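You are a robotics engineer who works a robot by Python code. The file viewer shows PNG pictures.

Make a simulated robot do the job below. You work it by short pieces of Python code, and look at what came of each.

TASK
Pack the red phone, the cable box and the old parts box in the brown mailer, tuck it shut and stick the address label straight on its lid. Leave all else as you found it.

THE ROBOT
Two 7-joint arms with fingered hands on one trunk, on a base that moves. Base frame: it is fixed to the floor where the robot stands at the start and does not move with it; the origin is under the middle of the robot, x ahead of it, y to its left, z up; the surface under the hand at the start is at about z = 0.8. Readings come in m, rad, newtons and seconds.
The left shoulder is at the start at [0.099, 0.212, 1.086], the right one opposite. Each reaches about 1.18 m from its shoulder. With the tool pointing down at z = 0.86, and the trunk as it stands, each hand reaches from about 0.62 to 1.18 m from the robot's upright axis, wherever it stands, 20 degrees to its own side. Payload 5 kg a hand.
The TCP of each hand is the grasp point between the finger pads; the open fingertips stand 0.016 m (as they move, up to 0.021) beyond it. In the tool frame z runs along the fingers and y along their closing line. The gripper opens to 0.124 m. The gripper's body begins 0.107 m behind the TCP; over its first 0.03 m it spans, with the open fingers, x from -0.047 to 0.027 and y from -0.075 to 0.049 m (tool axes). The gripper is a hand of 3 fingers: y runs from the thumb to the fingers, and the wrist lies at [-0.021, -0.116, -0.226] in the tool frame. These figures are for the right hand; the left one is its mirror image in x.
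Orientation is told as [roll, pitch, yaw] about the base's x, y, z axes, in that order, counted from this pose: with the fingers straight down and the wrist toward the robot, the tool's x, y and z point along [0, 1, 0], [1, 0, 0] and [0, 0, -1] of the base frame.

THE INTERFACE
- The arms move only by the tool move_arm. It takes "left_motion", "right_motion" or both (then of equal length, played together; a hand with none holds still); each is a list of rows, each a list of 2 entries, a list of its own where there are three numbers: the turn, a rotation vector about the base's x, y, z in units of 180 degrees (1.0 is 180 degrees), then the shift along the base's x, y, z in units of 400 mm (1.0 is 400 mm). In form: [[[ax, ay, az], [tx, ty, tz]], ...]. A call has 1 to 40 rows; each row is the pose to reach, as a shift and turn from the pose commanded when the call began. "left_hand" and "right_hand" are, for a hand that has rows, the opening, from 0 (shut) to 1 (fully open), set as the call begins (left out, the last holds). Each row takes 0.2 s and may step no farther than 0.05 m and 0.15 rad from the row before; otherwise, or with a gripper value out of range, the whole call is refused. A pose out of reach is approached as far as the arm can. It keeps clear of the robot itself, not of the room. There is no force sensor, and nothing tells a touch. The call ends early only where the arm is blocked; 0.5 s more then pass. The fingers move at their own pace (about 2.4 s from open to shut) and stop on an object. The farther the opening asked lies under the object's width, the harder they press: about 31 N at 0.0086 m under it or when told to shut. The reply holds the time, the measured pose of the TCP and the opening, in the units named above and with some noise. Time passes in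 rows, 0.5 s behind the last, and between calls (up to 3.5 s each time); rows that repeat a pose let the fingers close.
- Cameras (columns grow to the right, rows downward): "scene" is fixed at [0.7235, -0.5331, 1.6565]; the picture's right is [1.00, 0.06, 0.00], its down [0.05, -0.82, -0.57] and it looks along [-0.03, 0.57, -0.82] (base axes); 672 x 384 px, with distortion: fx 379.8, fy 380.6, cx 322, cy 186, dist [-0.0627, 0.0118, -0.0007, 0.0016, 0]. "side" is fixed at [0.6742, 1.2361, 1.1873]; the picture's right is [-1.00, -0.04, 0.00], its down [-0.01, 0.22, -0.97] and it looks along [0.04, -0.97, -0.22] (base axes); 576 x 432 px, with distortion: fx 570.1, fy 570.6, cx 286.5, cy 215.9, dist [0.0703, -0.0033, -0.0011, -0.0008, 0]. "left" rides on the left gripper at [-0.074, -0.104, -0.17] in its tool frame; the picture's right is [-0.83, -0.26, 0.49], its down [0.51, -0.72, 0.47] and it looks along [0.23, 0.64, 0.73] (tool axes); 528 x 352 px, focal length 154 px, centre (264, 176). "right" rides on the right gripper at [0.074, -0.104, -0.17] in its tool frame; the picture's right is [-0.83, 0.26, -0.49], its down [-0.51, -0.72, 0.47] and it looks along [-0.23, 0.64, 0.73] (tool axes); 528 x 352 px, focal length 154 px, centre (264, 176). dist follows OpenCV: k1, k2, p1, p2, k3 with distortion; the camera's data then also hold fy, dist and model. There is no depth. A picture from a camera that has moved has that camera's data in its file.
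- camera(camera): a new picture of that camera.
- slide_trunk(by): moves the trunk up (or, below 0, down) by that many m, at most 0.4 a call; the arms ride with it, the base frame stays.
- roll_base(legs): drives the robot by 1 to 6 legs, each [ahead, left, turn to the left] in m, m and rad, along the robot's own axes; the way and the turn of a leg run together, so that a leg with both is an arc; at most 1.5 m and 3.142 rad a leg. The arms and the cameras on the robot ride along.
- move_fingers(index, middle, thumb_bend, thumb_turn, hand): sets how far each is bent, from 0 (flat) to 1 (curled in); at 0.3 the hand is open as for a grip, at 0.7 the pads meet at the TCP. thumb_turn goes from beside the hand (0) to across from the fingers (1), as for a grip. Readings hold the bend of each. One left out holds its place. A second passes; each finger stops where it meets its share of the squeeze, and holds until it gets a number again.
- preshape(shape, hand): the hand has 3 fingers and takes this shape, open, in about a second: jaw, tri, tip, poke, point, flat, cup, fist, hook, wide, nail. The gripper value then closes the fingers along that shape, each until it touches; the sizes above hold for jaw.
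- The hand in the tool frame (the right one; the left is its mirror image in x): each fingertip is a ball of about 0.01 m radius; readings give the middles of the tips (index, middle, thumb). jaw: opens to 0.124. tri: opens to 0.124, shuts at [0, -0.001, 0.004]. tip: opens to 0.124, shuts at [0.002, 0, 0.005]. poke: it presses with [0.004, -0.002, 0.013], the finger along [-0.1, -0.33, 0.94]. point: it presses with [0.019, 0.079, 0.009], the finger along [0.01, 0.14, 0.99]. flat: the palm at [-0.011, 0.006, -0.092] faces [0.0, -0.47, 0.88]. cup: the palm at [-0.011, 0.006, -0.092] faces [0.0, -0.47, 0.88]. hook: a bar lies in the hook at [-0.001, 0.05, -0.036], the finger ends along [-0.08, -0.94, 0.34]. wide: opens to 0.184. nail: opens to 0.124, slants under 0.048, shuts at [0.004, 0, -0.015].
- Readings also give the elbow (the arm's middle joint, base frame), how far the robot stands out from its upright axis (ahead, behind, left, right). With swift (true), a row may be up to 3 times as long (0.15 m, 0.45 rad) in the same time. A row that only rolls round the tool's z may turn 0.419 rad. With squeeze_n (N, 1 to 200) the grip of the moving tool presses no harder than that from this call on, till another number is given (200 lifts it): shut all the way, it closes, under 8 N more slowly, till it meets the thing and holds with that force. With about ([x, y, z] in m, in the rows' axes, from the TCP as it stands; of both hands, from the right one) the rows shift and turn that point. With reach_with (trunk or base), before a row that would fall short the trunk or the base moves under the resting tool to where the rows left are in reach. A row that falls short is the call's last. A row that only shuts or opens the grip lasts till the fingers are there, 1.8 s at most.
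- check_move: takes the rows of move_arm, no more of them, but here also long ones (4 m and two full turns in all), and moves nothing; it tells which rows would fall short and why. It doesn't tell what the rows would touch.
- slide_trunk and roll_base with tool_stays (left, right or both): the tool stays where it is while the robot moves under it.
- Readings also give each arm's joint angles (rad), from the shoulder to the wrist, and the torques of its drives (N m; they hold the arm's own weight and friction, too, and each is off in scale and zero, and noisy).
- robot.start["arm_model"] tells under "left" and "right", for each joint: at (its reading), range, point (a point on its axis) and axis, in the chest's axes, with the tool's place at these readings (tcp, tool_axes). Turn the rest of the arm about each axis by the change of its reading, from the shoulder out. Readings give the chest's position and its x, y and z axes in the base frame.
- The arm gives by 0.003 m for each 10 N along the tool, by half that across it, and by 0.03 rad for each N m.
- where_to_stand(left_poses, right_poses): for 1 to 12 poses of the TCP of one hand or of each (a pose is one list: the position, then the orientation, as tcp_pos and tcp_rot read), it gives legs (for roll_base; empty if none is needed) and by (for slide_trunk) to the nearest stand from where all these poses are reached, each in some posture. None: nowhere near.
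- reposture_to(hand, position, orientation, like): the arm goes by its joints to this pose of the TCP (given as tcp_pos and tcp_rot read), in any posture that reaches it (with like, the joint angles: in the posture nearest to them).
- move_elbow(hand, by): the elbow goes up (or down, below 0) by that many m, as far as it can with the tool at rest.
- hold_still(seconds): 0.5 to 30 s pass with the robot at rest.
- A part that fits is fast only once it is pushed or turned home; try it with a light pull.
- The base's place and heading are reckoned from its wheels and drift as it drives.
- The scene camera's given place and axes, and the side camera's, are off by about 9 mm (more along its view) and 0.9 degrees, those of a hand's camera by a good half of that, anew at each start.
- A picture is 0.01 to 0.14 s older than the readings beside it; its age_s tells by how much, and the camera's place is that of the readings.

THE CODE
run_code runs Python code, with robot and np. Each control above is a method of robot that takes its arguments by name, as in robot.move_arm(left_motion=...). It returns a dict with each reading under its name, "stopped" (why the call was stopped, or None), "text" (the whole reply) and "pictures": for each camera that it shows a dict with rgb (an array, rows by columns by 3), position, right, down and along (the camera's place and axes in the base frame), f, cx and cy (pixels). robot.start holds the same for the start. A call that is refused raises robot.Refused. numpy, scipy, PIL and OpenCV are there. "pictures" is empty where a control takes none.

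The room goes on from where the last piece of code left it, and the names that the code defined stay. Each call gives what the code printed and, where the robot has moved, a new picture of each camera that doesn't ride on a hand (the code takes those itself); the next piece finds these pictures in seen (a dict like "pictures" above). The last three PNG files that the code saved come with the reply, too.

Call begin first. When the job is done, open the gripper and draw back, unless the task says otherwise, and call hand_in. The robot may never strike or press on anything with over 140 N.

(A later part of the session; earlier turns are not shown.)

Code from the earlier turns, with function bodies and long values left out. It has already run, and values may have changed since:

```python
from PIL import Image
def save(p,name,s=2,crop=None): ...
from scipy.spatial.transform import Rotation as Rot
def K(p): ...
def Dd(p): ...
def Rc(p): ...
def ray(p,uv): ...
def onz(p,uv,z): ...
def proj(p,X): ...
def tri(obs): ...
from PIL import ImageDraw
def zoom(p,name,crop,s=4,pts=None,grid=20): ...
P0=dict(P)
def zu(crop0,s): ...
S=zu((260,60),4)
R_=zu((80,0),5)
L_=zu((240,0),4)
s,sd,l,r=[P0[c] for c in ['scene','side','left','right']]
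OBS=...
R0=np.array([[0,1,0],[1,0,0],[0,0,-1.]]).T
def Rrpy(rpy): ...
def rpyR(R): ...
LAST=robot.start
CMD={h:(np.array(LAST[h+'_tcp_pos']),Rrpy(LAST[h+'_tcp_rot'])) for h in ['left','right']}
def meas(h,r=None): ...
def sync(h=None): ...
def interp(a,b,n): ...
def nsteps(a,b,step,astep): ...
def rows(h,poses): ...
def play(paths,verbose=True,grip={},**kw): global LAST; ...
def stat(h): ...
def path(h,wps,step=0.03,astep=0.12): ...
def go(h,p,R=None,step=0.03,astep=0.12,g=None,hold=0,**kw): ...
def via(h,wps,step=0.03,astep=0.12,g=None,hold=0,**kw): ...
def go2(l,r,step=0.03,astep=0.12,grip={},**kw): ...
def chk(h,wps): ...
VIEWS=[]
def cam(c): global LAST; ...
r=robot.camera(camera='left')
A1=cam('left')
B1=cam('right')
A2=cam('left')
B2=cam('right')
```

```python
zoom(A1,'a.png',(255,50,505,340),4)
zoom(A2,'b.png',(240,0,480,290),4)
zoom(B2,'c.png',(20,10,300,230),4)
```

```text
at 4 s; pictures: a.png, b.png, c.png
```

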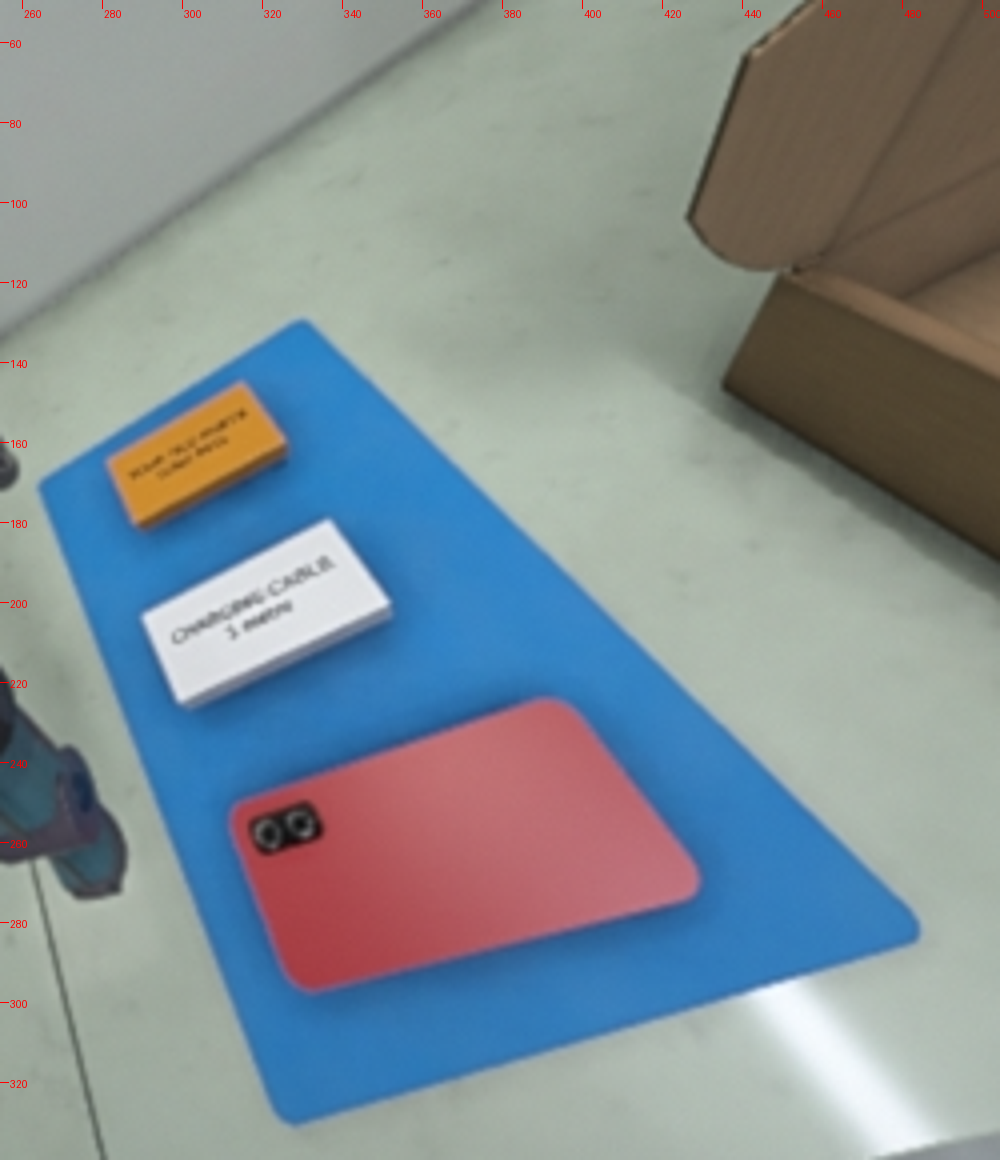

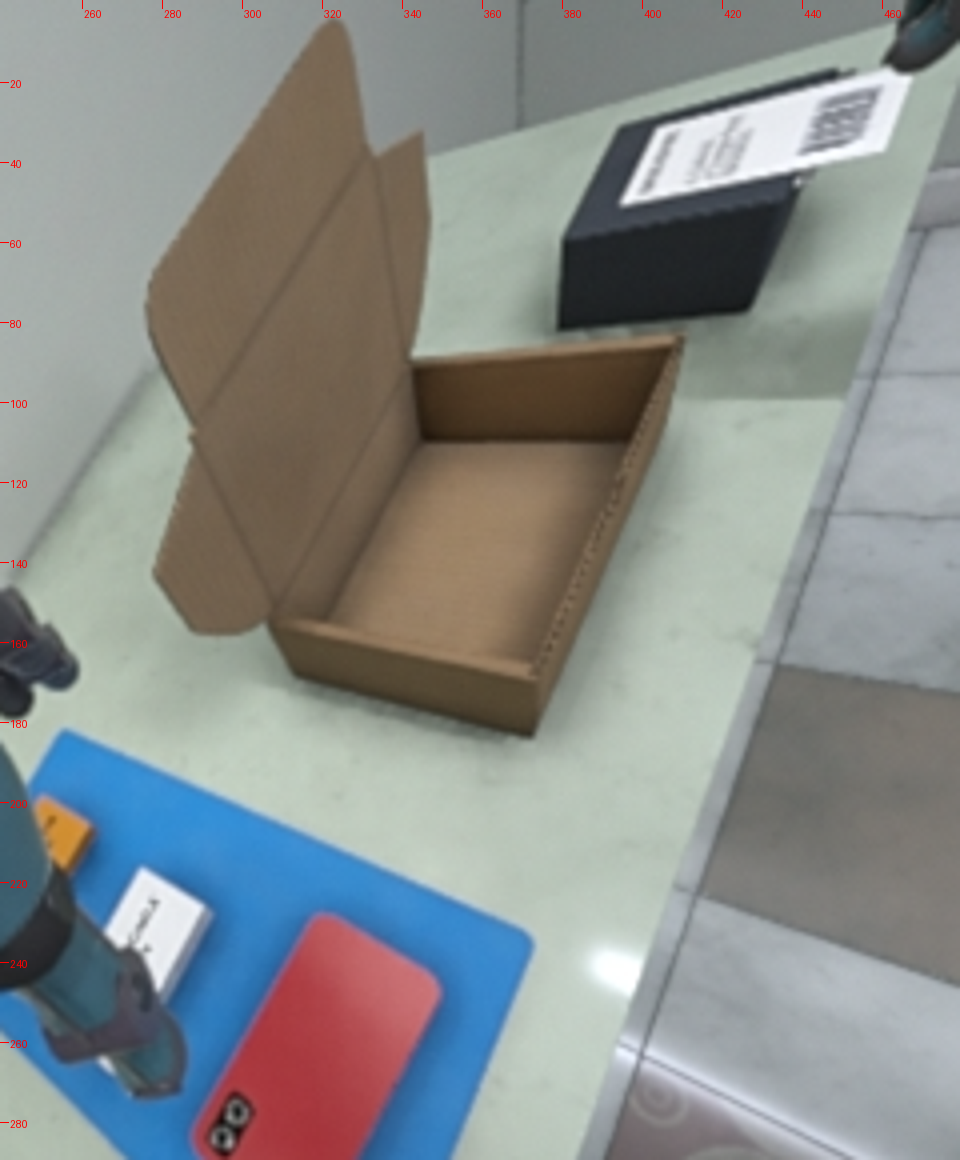

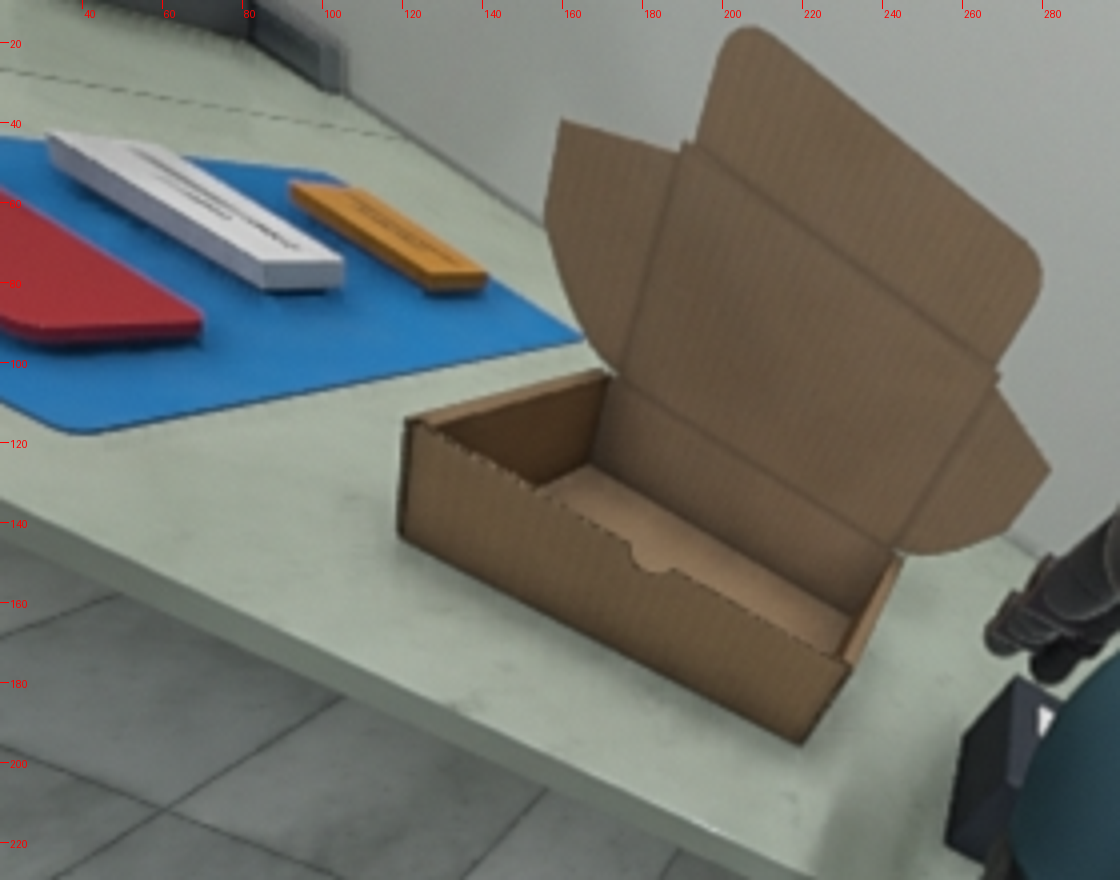

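```python
SC1=cam('scene');SD1=cam('side')
zoom(B1,'a.png',(100,0,260,200),6)
zoom(SC1,'b.png',(315,100,440,265),7)
zoom(SD1,'c.png',(195,125,305,285),7)
```

```text
at 4 s; pictures: a.png, b.png, c.png
```

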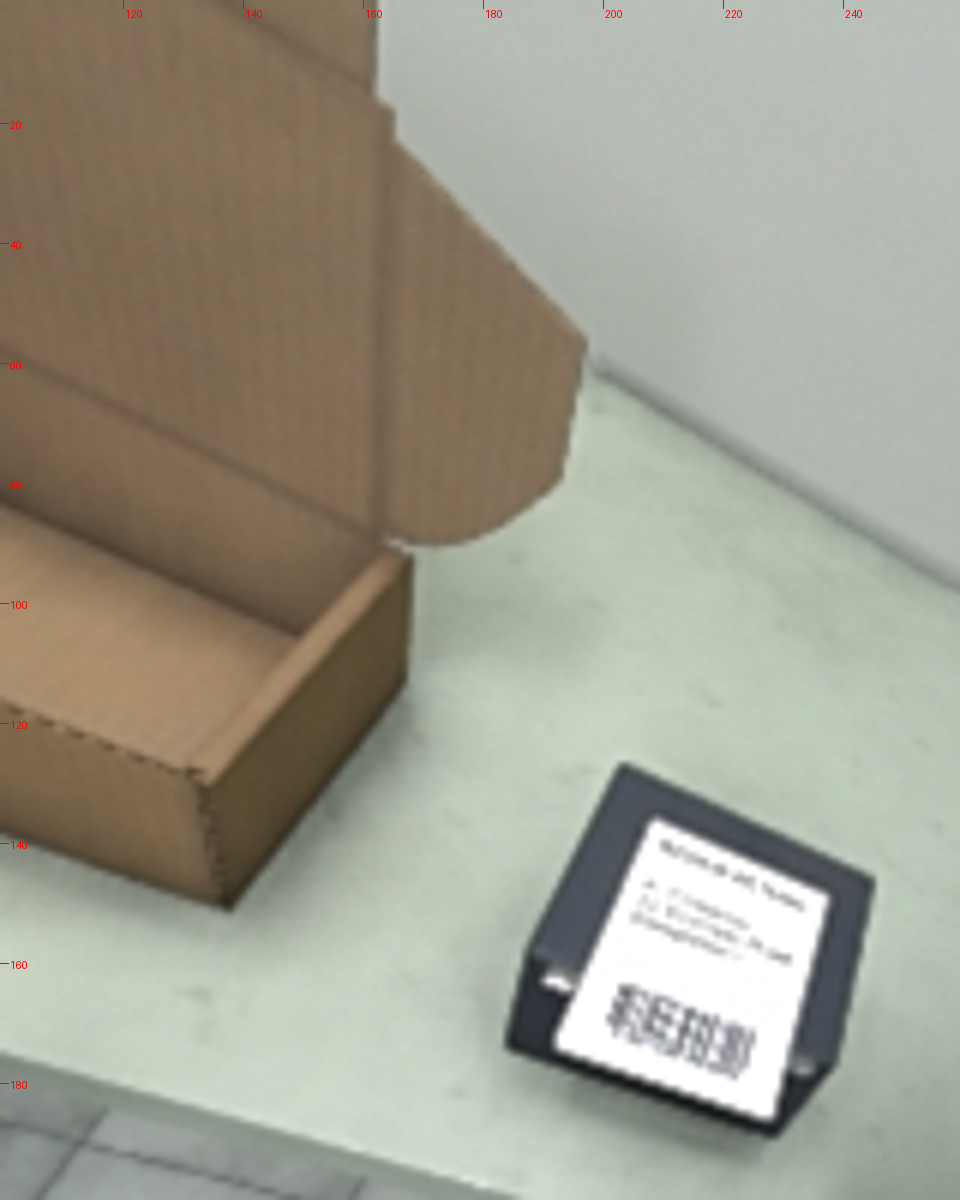

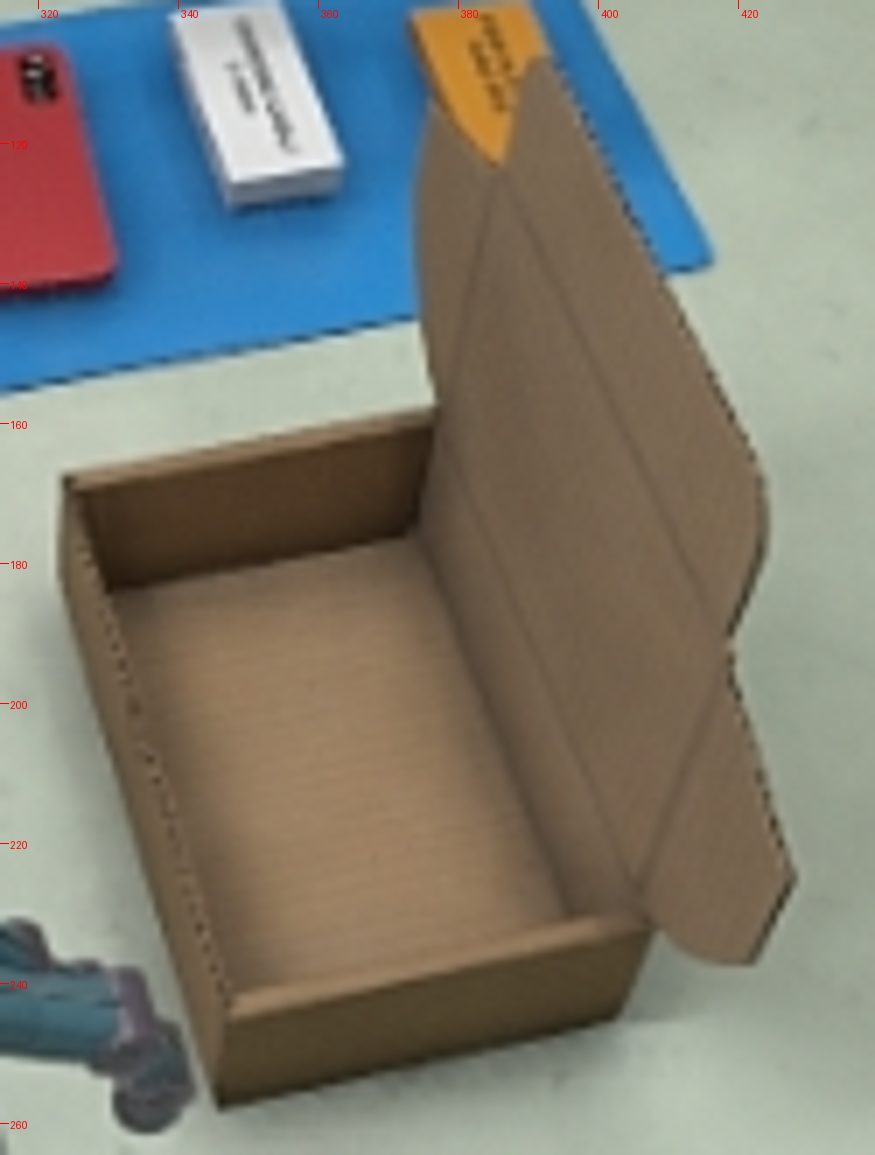

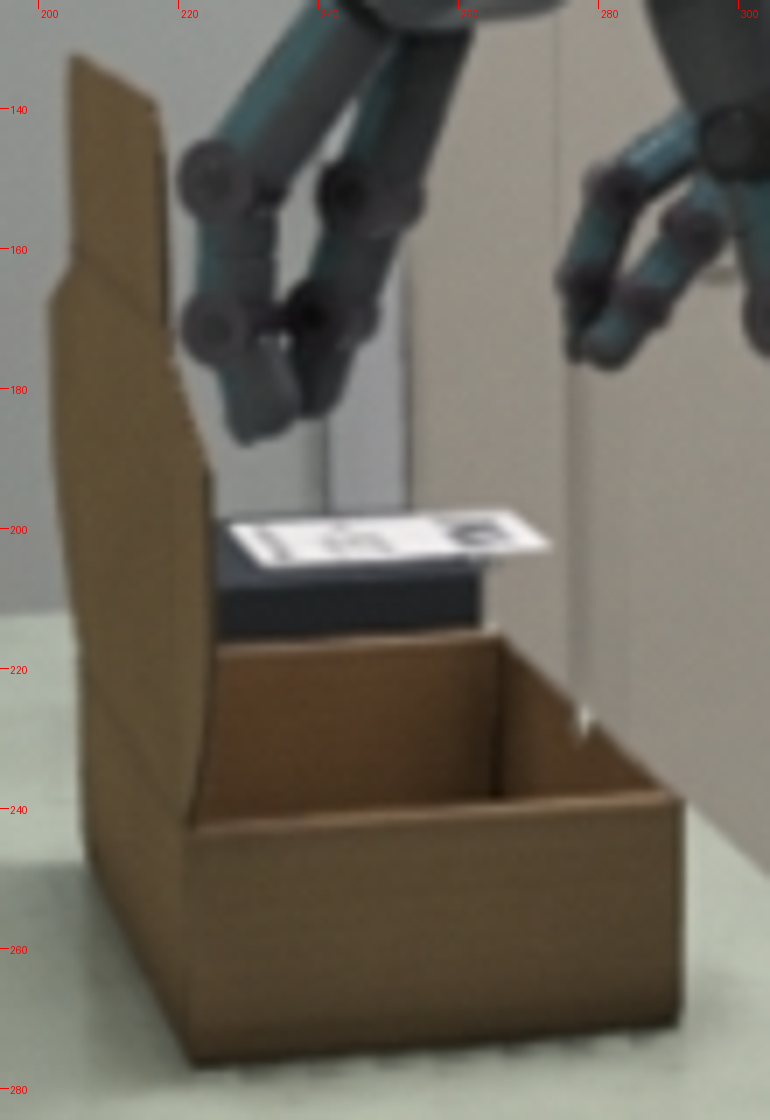

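```python
a1=zu((255,50),4);a2=zu((240,0),4);b2=zu((20,10),4);b1=zu((100,0),6);sc=zu((315,100),7);sd7=zu((195,125),7);sl=zu((325,265),8)
def add(k,*o): OBS.setdefault(k,[]).extend(o)
add('mat1',(A1,a1(284,1129)));add('mat2',(A1,a1(37,483)));add('mat3',(A1,a1(303,316)),(A2,a2(65,728)),(B2,b2(592,340)));add('mat4',(A1,a1(928,935)),(A2,a2(537,937)),(B2,b2(73,437)))
add('w1',(A1,a1(180,702)),(B2,b2(47,134)));add('w2',(A1,a1(141,614)));add('w3',(A1,a1(329,518)),(A2,a2(142,867)),(B2,b2(343,256)));add('w4',(A1,a1(391,600)),(A2,a2(208,905)),(B2,b2(264,261)))
add('o1',(A1,a1(137,519)),(B2,b2(290,183)));add('o2',(A1,a1(106,459)));add('o3',(A1,a1(245,380)),(A2,a2(43,795)),(B2,b2(487,272)));add('o4',(A1,a1(288,440)),(A2,a2(92,825)),(B2,b2(425,274)))
add('p1',(A1,a1(298,997)));add('p2',(A1,a1(224,808)));add('p3',(A1,a1(562,690)),(A2,a2(318,906)));add('p4',(A1,a1(712,893)),(A2,a2(449,982)))
add('BLB',(A1,a1(722,386)),(A2,a2(297,675)));add('BLT',(A1,a1(781,273)),(A2,a2(268,621)),(B2,b2(598,369)))
add('FLT',(A2,a2(543,679)),(B2,b2(405,420)));add('FLB',(A2,a2(534,738)),(B2,b2(399,537)))
add('FRT',(A2,a2(686,336)),(B2,b2(853,670)),(B1,b1(211,787)),(s,sc(228,1017)));add('FRB',(B2,b2(803,746)),(B1,b1(231,912)))
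add('BRT',(A2,a2(412,359)),(B2,b2(905,560)),(B1,b1(414,561)));add('BRB',(B1,b1(407,684)))
add('lidL',(A2,a2(189,435)),(B2,b2(683,141)));add('lidR',(B2,b2(1001,374)),(B1,b1(395,107)))
add('wingL',(A1,a1(747,54)),(A2,a2(152,573)),(B2,b2(561,119)));add('wingR',(A2,a2(423,130)),(B2,b2(1052,468)),(B1,b1(588,342)))
add('wingL2',(A1,a1(686,217)),(A2,a2(192,632)),(B2,b2(545,214)),(l,L_(386,462)),(r0:=P0['right'],R_(97,334)))
add('wingR2',(B2,b2(1005,533)),(B1,b1(563,480)),(r0,R_(876,669)),(s,sc(755,965)),(A2,a2(432,217)))
add('labFL',(s,sl(124,296)),(B1,b1(553,1046)),(A2,a2(886,150)),(sd,sd7(554,547)))
add('labFR',(s,sl(203,588)),(B1,b1(775,1121)),(sd,sd7(511,510)))
add('labBR',(s,sl(634,477)),(B1,b1(830,896)),(A2,a2(655,127)),(sd,sd7(227,524)))
add('labBL',(s,sl(535,198)),(B1,b1(653,818)),(A2,a2(620,206)),(sd,sd7(260,565)))
add('dBL',(s,sl(602,109)),(B1,b1(622,761)),(A2,a2(563,240)))
add('dBR',(s,sl(757,530)),(B1,b1(877,878)),(A2,a2(619,127)))
from scipy.optimize import least_squares
CAL={c:np.zeros(6) for c in ['scene','side','left','right']}
def cor(p,cal=None):
    if p.get('cor'): return p
    x=(cal or CAL)[p['name']]; q=dict(p); R=Rc(p)
    q['position']=np.array(p['position'])+R.T@x[:3]
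    R2=Rot.from_rotvec(x[3:]).as_matrix()@R
    q['right'],q['down'],q['along']=R2; q['cor']=True
    return q
def BA(OBS,extra=None):
    keys=list(OBS); names=['scene','side','left','right']
    X0=np.array([tri([(cor(p),uv) for p,uv in OBS[k]])[0] for k in keys])
    def res(v):
        cal={n:v[6*i:6*i+6] for i,n in enumerate(names)}; X=v[24:].reshape(-1,3); out=[]; cache={}
        for k,x in zip(keys,X):
            for p,uv in OBS[k]:
                if id(p) not in cache: cache[id(p)]=cor(p,cal)
                out+=list((proj(cache[id(p)],x)[0]-uv)/0.6)
        for n in names:
            sp,sa=(0.006,0.01) if n in('scene','side') else (0.003,0.006)
            out+=list(cal[n][:3]/sp)+list(cal[n][3:]/sa)
        if extra: out+=extra(cal,dict(zip(keys,X)))
        return np.array(out)
    sol=least_squares(res,np.r_[np.concatenate([CAL[n] for n in names]),X0.ravel()],loss='soft_l1',x_scale=0.01)
    for i,n in enumerate(names): CAL[n]=sol.x[6*i:6*i+6]
    return dict(zip(keys,sol.x[24:].reshape(-1,3)))
PT=BA(OBS)
print(CAL)
for k in OBS: print(k,PT[k],np.round([np.linalg.norm(proj(cor(p),PT[k])[0]-uv) for p,uv in OBS[k]],1))
```

```text
{'scene': array([-0.0001,  0.0008, -0.0095, -0.0117, -0.0001,  0.0024]), 'side': array([ 0.0026, -0.0071, -0.0003,  0.0056, -0.0103,  0.0033]), 'left': array([ 0.0005,  0.0022,  0.0002,  0.0132, -0.0023, -0.0029]), 'right': array([ 0.0002, -0.0014, -0.0031,  0.0039, -0.0023, -0.0078])}
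FLT [0.6907 0.0842 0.8731] [0.4 0.5 0.4 0.6 1.2 0.4]
FLB [0.6916 0.0842 0.8034] [0.4 0.7 0.6 0.3 0.4]
FRB [ 0.7593 -0.1381  0.8031] [0.3 0.1 0.3 0.5]
FRT [ 0.7597 -0.1381  0.8715] [0.2 1.  0.6 0.5 0.6 0.4]
BRB [ 0.9018 -0.0938  0.801 ] [0.2 0.1 0.1]
BRT [ 0.9023 -0.0944  0.8712] [0.5 0.7 1.1 0.3 0.2 1.1]
BLT [0.8334 0.1278 0.8733] [0.5 1.5 0.6 0.3 0.5 0.4 0.8]
BLB [0.8333 0.127  0.8022] [0.4 0.7 0.  0.2]
lidL [0.8377 0.1165 1.017 ] [1.  0.2 0.7 0.2 0.3]
lidR [ 0.8996 -0.083   1.0165] [1.6 0.4 0.2 0.8]
wingL [0.8193 0.1754 0.9884] [0.6 0.4 0.3 0.3 0.7 0.2]
wingR [ 0.9183 -0.142   0.9865] [0.8 0.1 1.2 0.6 0.4]
mat1 [0.5637 0.3805 0.804 ] [0.6 0.3 1.1 0.5]
mat2 [0.9057 0.4852 0.8024] [0.8 0.1 0.2 0.1]
mat3 [0.9696 0.2773 0.8015] [0.4 0.2 0.3 0.3 0.4 1.1]
mat4 [0.6276 0.1736 0.8028] [0.1 0.4 1.  0.8 0.4 0.4]
w1 [0.7228 0.3895 0.8301] [0.6 0.3 1.  0.5 0.5]
w2 [0.7723 0.406  0.8303] [0.3 0.3 0.3 0.4]
w3 [0.8018 0.3003 0.8302] [0.7 0.6 0.4 0.3 0.2 1.2]
w4 [0.753  0.2851 0.8296] [0.6 0.  0.8 0.7 0.4 0.6]
o1 [0.8345 0.4037 0.8255] [0.5 0.3 0.4 0.7 0.3]
o2 [0.8879 0.4196 0.8248] [0.5 0.3 0.1 0.2]
o3 [0.9133 0.3237 0.8254] [0.5 0.2 0.7 0.2 0.7]
o4 [0.859  0.3092 0.8253] [0.4 0.3 0.5 0.1 1.2]
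p1 [0.6067 0.3626 0.8206] [0.6 0.8 0.1 0.5]
p2 [0.6749 0.3794 0.8213] [0.1 0.7 0.6 0.1]
p3 [0.7075 0.2378 0.82  ] [0.  0.9 0.1 0.3 0.7]
p4 [0.639  0.2231 0.8201] [0.2 0.5 0.6 0.3 0.7]
wingL2 [0.8195 0.1758 0.9372] [0.3 0.1 0.6 0.5 0.4]
wingR2 [ 0.9169 -0.1427  0.9347] [0.9 0.3 0.1 0.6 0.6]
labFL [ 0.7467 -0.2725  0.8738] [0.1 0.5 0.2 0.4]
labFR [ 0.769  -0.3467  0.8734] [0.3 0.3 0.1]
labBR [ 0.8796 -0.3123  0.8732] [0.3 0.1 0.5 0. ]
labBL [ 0.8568 -0.2386  0.8728] [0.3 0.3 0.2 0.3]
dBL [ 0.8758 -0.2117  0.8703] [0.3 0.2 0.4]
dBR [ 0.9101 -0.3235  0.8699] [0.1 0.1 0.1]
at 4 s; pictures: none, as the robot has not moved
```

```python
YAW=0.298
def Rz(a): return Rot.from_euler('z',a).as_matrix()
BOX={'o':np.array([0.7965,-0.0052,0.0]),'yaw':YAW}
def toB(X): return (np.array(X)-BOX['o'])@Rz(BOX['yaw'])
def B(x,y,z): return BOX['o']+Rz(BOX['yaw'])@np.array([x,y,z])
for k in PT: print(k,toB(PT[k]))
go('left',[0.66,0.33,0.93],Rrpy([0,0,0.23]))
for g in [0.8,0.7,0.6,0.5,0.4,0.2,0.0,0.75]:
    go('left',CMD['left'][0],g=g,verbose=False); print(g,LAST['left_gripper_width'],LAST['left_fingertips'],LAST['left_bend'],LAST['time_s'])
A3=cam('left');save(A3,'a.png',2)
SD=cam('side');zoom(SD,'b.png',(130,220,380,370),4)
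```

```text
FLT [-0.0749  0.1165  0.8731]
FLB [-0.074   0.1163  0.8034]
FRB [-0.0746 -0.1161  0.8031]
FRT [-0.0742 -0.1162  0.8715]
BRB [ 0.0747 -0.1156  0.801 ]
BRT [ 0.0749 -0.1163  0.8712]
BLT [0.0743 0.1163 0.8733]
BLB [0.074  0.1156 0.8022]
lidL [0.0751 0.1042 1.017 ]
lidR [ 0.0757 -0.1046  1.0165]
wingL [0.0748 0.166  0.9884]
wingR [ 0.0763 -0.1665  0.9865]
mat1 [-0.1093  0.437   0.804 ]
mat2 [0.2483 0.4367 0.8024]
mat3 [0.2485 0.2192 0.8015]
mat4 [-0.1089  0.2205  0.8028]
w1 [0.0454 0.399  0.8301]
w2 [0.0976 0.4002 0.8303]
w3 [0.0947 0.2905 0.8302]
w4 [0.0436 0.2903 0.8296]
o1 [0.1564 0.3797 0.8255]
o2 [0.2121 0.3792 0.8248]
o3 [0.2082 0.2802 0.8254]
o4 [0.1521 0.2822 0.8253]
p1 [-0.0734  0.4073  0.8206]
p2 [-0.0033  0.4034  0.8213]
p3 [-0.0137  0.2584  0.82  ]
p4 [-0.0835  0.2645  0.8201]
wingL2 [0.0752 0.1662 0.9372]
wingR2 [ 0.0747 -0.1668  0.9347]
labFL [-0.1261 -0.2409  0.8738]
labFR [-0.1265 -0.3183  0.8734]
labBR [-0.0108 -0.318   0.8732]
labBL [-0.0109 -0.2408  0.8728]
dBL [ 0.0151 -0.2207  0.8703]
dBR [ 0.0151 -0.3377  0.8699]
left pos [0.6624 0.3332 0.9278] rpy [0.003 0.    0.231] err mm [ 2.4  3.2 -2.2] rot err [0.003 0.001 0.001] w 0.1237 t 5.3
0.8 0.0972 [[-0.0079, 0.0575, 0.0044], [0.0146, 0.0591, 0.0053], [0.0002, -0.059, 0.0035]] [0.39, 0.38, 0.39, 0.99] 6.8
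0.7 0.0866 [[-0.0086, 0.0534, 0.0052], [0.0156, 0.0528, 0.0049], [-0.0001, -0.0539, 0.0048]] [0.42, 0.42, 0.42, 0.99] 7.9
0.6 0.0745 [[-0.0087, 0.0465, 0.0049], [0.0147, 0.045, 0.0054], [0.0003, -0.0479, 0.0033]] [0.46, 0.46, 0.46, 1.0] 9.0
0.5 0.0613 [[-0.0083, 0.0407, 0.0056], [0.0145, 0.0404, 0.0046], [-0.0002, -0.0406, 0.0043]] [0.5, 0.5, 0.51, 1.0] 10.1
0.4 0.0494 [[-0.0074, 0.0338, 0.0055], [0.0149, 0.0339, 0.0052], [0.0001, -0.0355, 0.0029]] [0.54, 0.54, 0.53, 1.0] 11.0
0.2 0.0254 [[-0.0079, 0.0191, 0.004], [0.0158, 0.0223, 0.0037], [0.0006, -0.0198, 0.0033]] [0.64, 0.62, 0.62, 1.0] 12.4
0.0 0.0001 [[-0.0083, 0.0046, 0.0051], [0.0157, 0.002, 0.0022], [0.0003, -0.0071, 0.0024]] [0.71, 0.72, 0.7, 1.0] 14.1
0.75 0.0958 [[-0.0092, 0.0561, 0.0048], [0.0157, 0.0558, 0.0048], [0.0, -0.0581, 0.0037]] [0.4, 0.4, 0.4, 0.99] 15.1
at 15 s; pictures: scene, side, a.png, b.png
```

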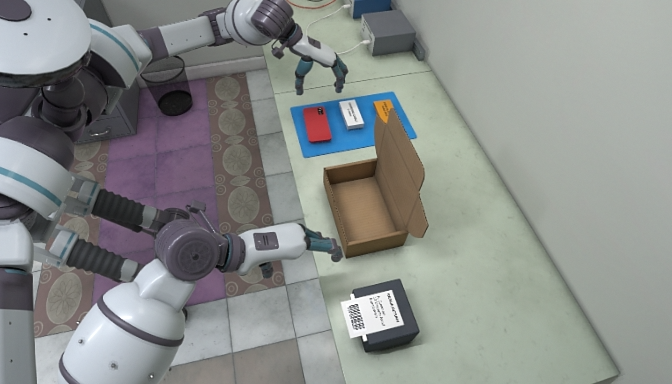

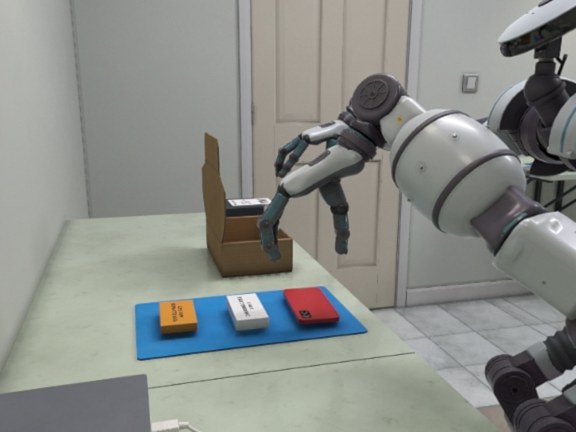

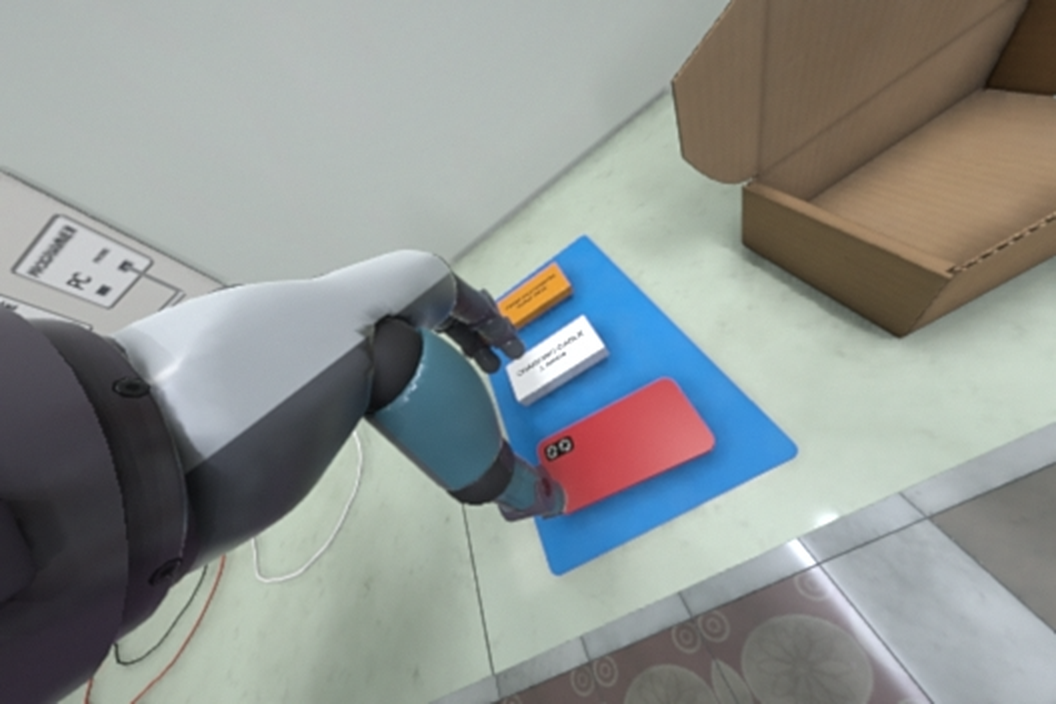

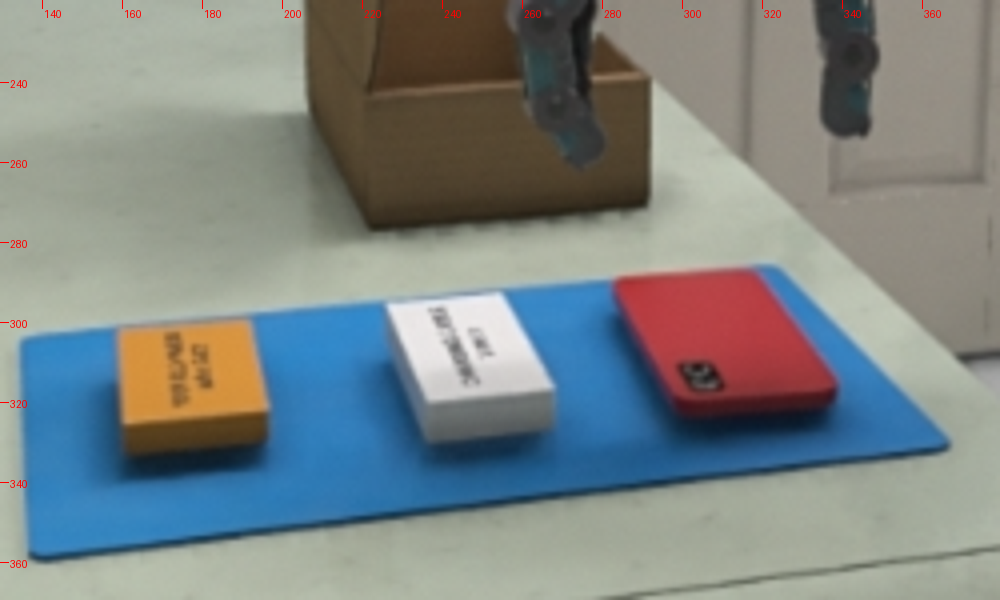

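```python
go('left',CMD['left'][0],g=0.62)
SD=cor(cam('side'))
def toolgrid(p,h,name,crop,s,xt=0.0):
    im=Image.fromarray(p['rgb']).crop(crop); im=im.resize((int(im.width*s),int(im.height*s)),Image.BICUBIC); d=ImageDraw.Draw(im)
    t,R=meas(h)
    f=lambda X:[tuple((uv+.5-np.array(crop[:2]))*s) for uv in proj(p,[t+R@np.array(x) for x in X])]
    for y in np.arange(-0.1,0.101,0.02):
        q=f([[xt,y,-0.2],[xt,y,0.02]]); d.line(q,fill=(255,255,0)); d.text(q[1],'%d'%round(y*1000),fill=(255,0,0))
    for z in np.arange(-0.2,0.021,0.02):
        q=f([[xt,-0.1,z],[xt,0.1,z]]); d.line(q,fill=(255,255,0)); d.text(q[1],'%d'%round(z*1000),fill=(255,0,0))
    for q in f(LAST[h+'_fingertips']): d.ellipse([q[0]-3,q[1]-3,q[0]+3,q[1]+3],fill=(255,0,255))
    im.save(name)
toolgrid(SD,'left','a.png',(230,90,420,280),5)
```

```text
left pos [0.6623 0.3331 0.9281] rpy [0.005 0.001 0.229] err mm [ 2.3  3.1 -1.9] rot err [ 0.005  0.002 -0.001] w 0.0798 t 16.3
at 16 s; pictures: scene, side, a.png
```

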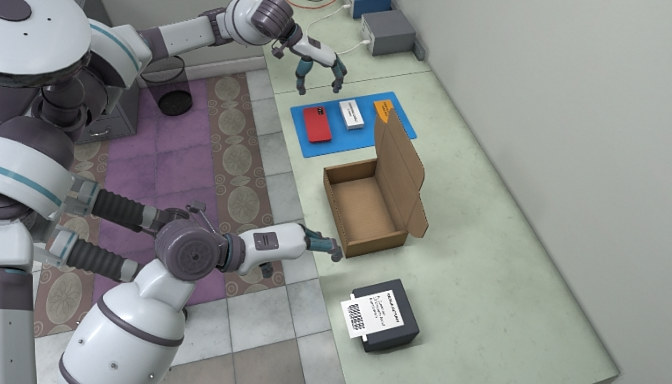

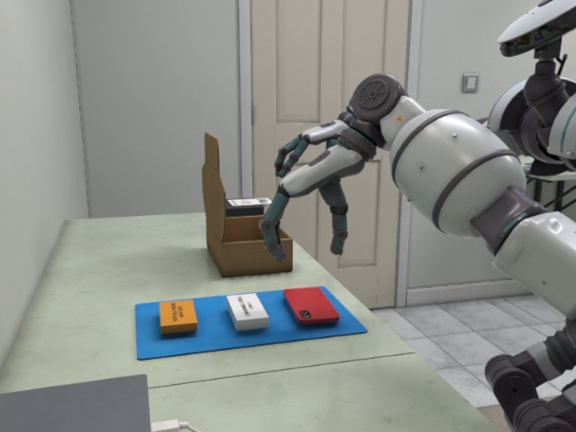

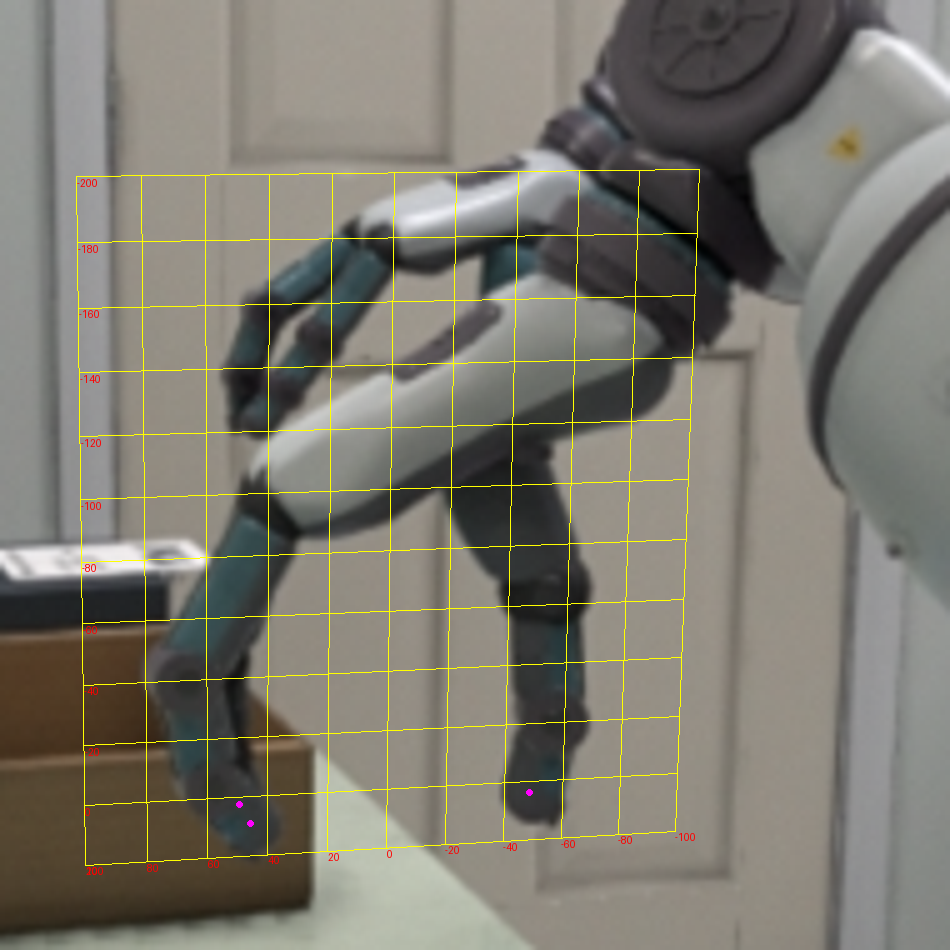

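```python
def avgpose(h,n=1):
    return meas(h)
def fix(h,p,R=None,n=1,verbose=True):
    # re-base the bookkeeping on the measured pose, then go to the target (free air only)
    for i in range(n):
        sync(h); go(h,p,R,verbose=verbose)
Rp=Rrpy([0,0,0.227])
go('left',[0.657,0.3007,0.86],Rp,g=0.76,squeeze_n=15)
fix('left',[0.657,0.3007,0.845],Rp)
go('left',[0.657,0.3007,0.8215],Rp,step=0.008)
A=cor(cam('left'));SD=cor(cam('side'))
zoom(A,'a.png',(200,100,420,320),4);zoom(SD,'b.png',(240,230,380,350),6)
```

```text
left pos [0.6592 0.3006 0.8574] rpy [0.005 0.001 0.229] err mm [ 2.2 -0.1 -2.6] rot err [0.005 0.002 0.002] w 0.0968 t 17.3
left pos [0.658  0.3019 0.8458] rpy [-0.004  0.004  0.229] err mm [1.  1.2 0.8] rot err [-0.005  0.003  0.002] w 0.0969 t 17.9
left pos [0.6554 0.3023 0.8235] rpy [-0.004  0.004  0.229] err mm [-1.6  1.6  2. ] rot err [-0.005  0.003  0.002] w 0.0969 t 18.8
at 19 s; pictures: scene, side, a.png, b.png
```

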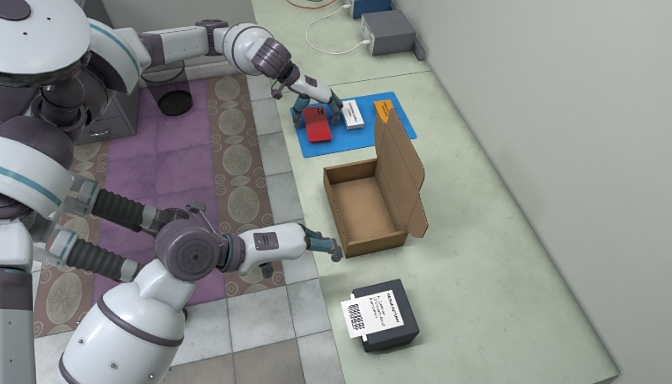

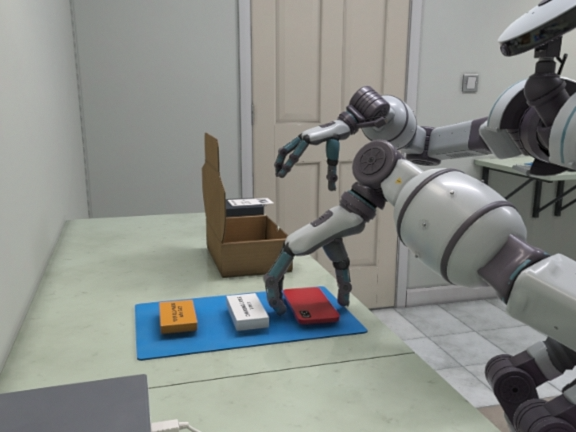

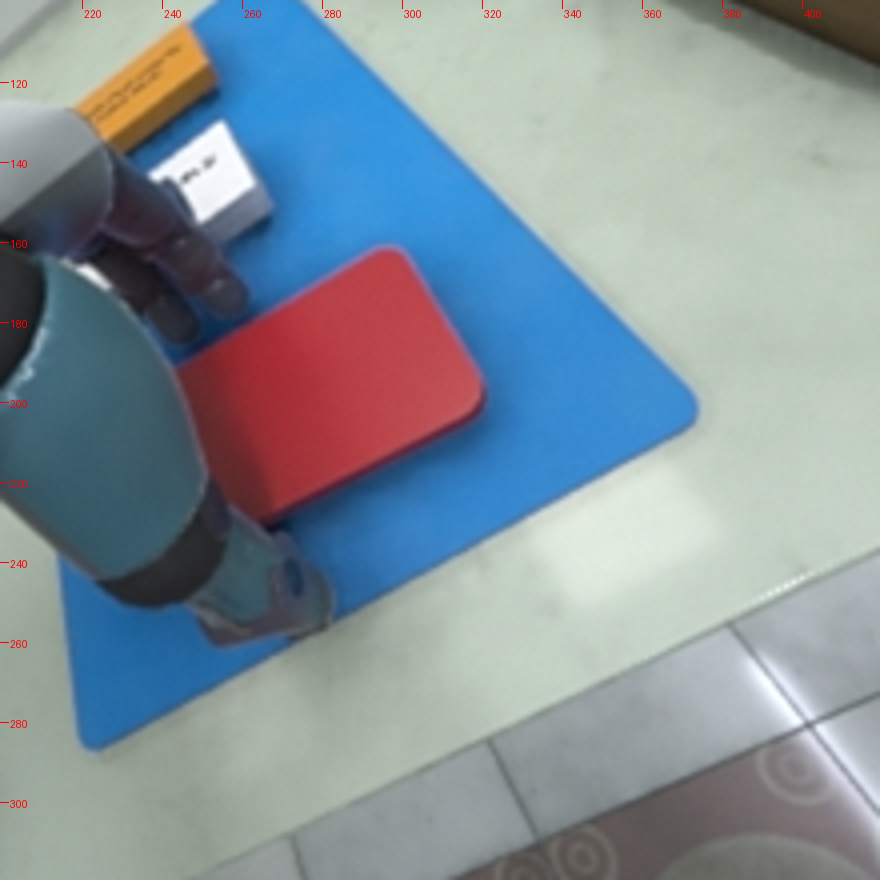

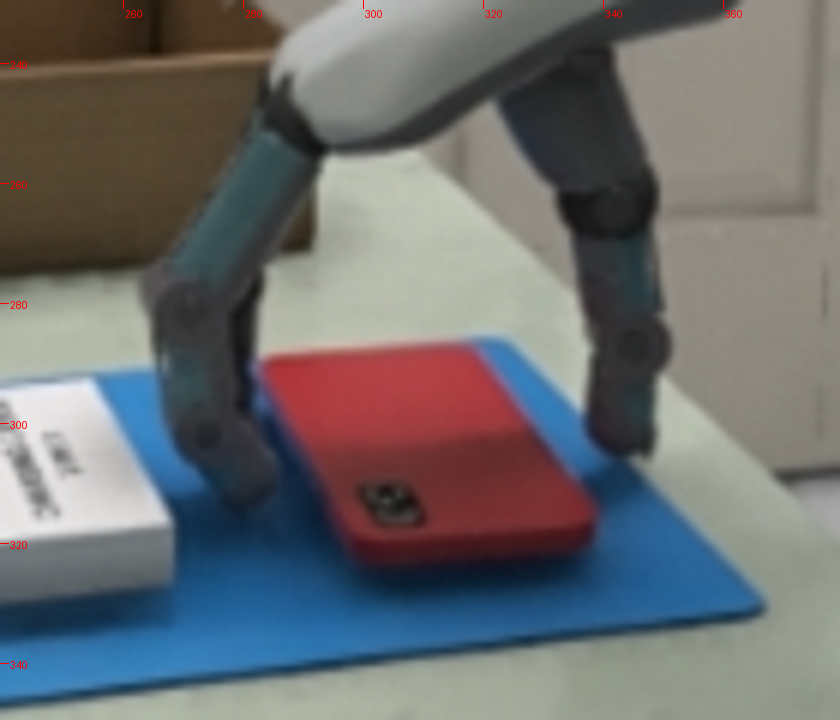

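```python
go('left',[0.6585,0.3000,0.8183],Rp,step=0.008)
go('left',CMD['left'][0],g=0.0,squeeze_n=15,hold=3)
print(LAST['left_fingertips'])
go('left',CMD['left'][0]+[0,0,0.04],step=0.008)
print(LAST['left_fingertips'])
A=cor(cam('left'));SD=cor(cam('side'))
zoom(A,'a.png',(200,100,420,320),4);zoom(SD,'b.png',(240,210,380,350),6)
```

```text
left pos [0.6558 0.3015 0.82  ] rpy [-0.004  0.004  0.229] err mm [-2.7  1.5  1.7] rot err [-0.005  0.003  0.002] w 0.0969 t 19.5
left pos [0.6558 0.3016 0.8196] rpy [-0.004  0.004  0.229] err mm [-2.7  1.6  1.3] rot err [-0.005  0.003  0.002] w 0.0636 t 22.3
[[-0.0091, 0.0388, 0.0054], [0.0154, 0.0409, 0.0039], [0.0006, -0.0446, 0.0027]]
left pos [0.6568 0.3015 0.8605] rpy [-0.004  0.002  0.229] err mm [-1.7  1.5  2.2] rot err [-0.004  0.001  0.002] w 0.0358 t 23.8
[[-0.0089, 0.0254, 0.0047], [0.0154, 0.0311, 0.005], [-0.0003, -0.0294, 0.0038]]
at 24 s; pictures: scene, side, a.png, b.png
```

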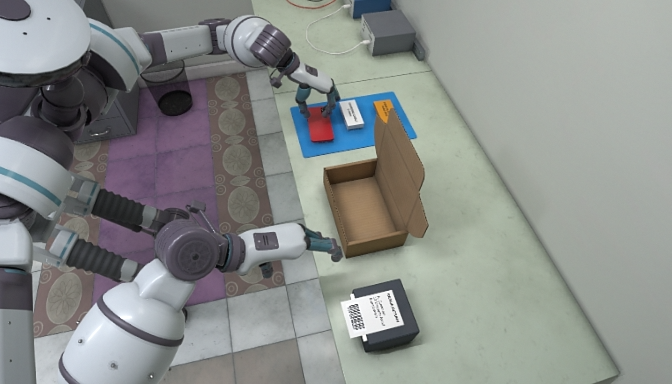

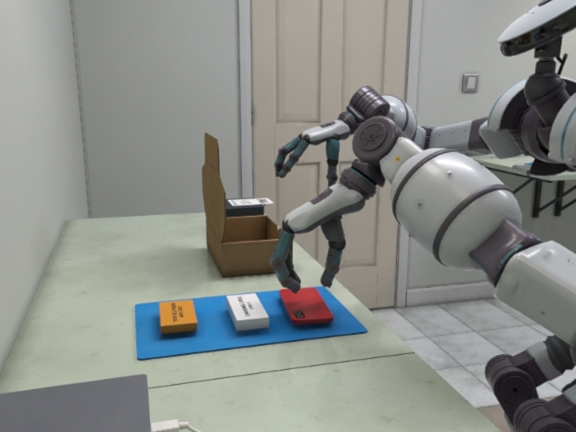

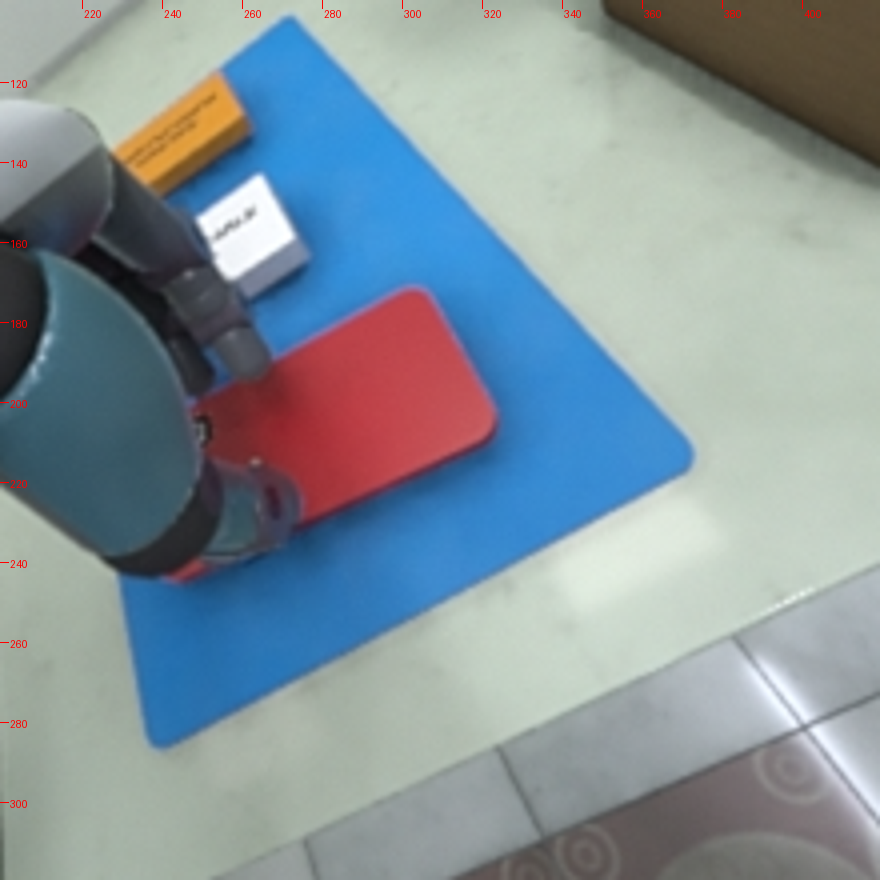

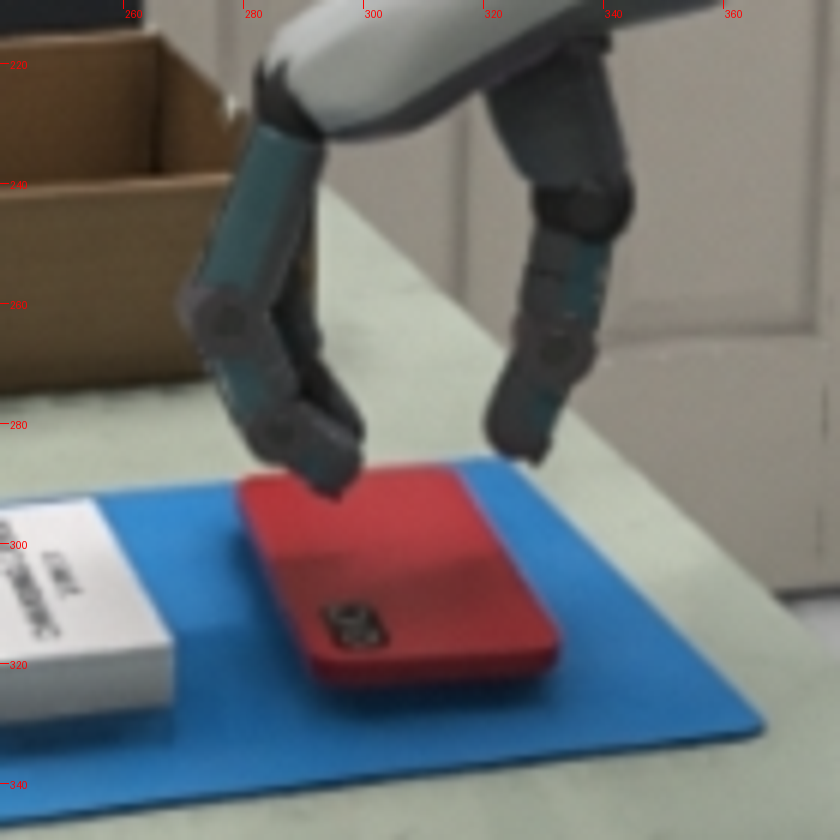

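```python
go('left',[0.66,0.36,0.875],Rp,g=0.76)
A4=cam('left');SD4=cam('side');SC4=cam('scene')
zoom(A4,'a.png',(240,130,400,290),6);zoom(SD4,'b.png',(265,270,365,340),10);zoom(SC4,'c.png',(285,90,365,160),10)
```

```text
left pos [0.6587 0.3626 0.8769] rpy [-0.004  0.004  0.229] err mm [-1.3  2.6  1.9] rot err [-0.005  0.003  0.002] w 0.0573 t 26.1
at 26 s; pictures: scene, side, a.png, b.png, c.png
```

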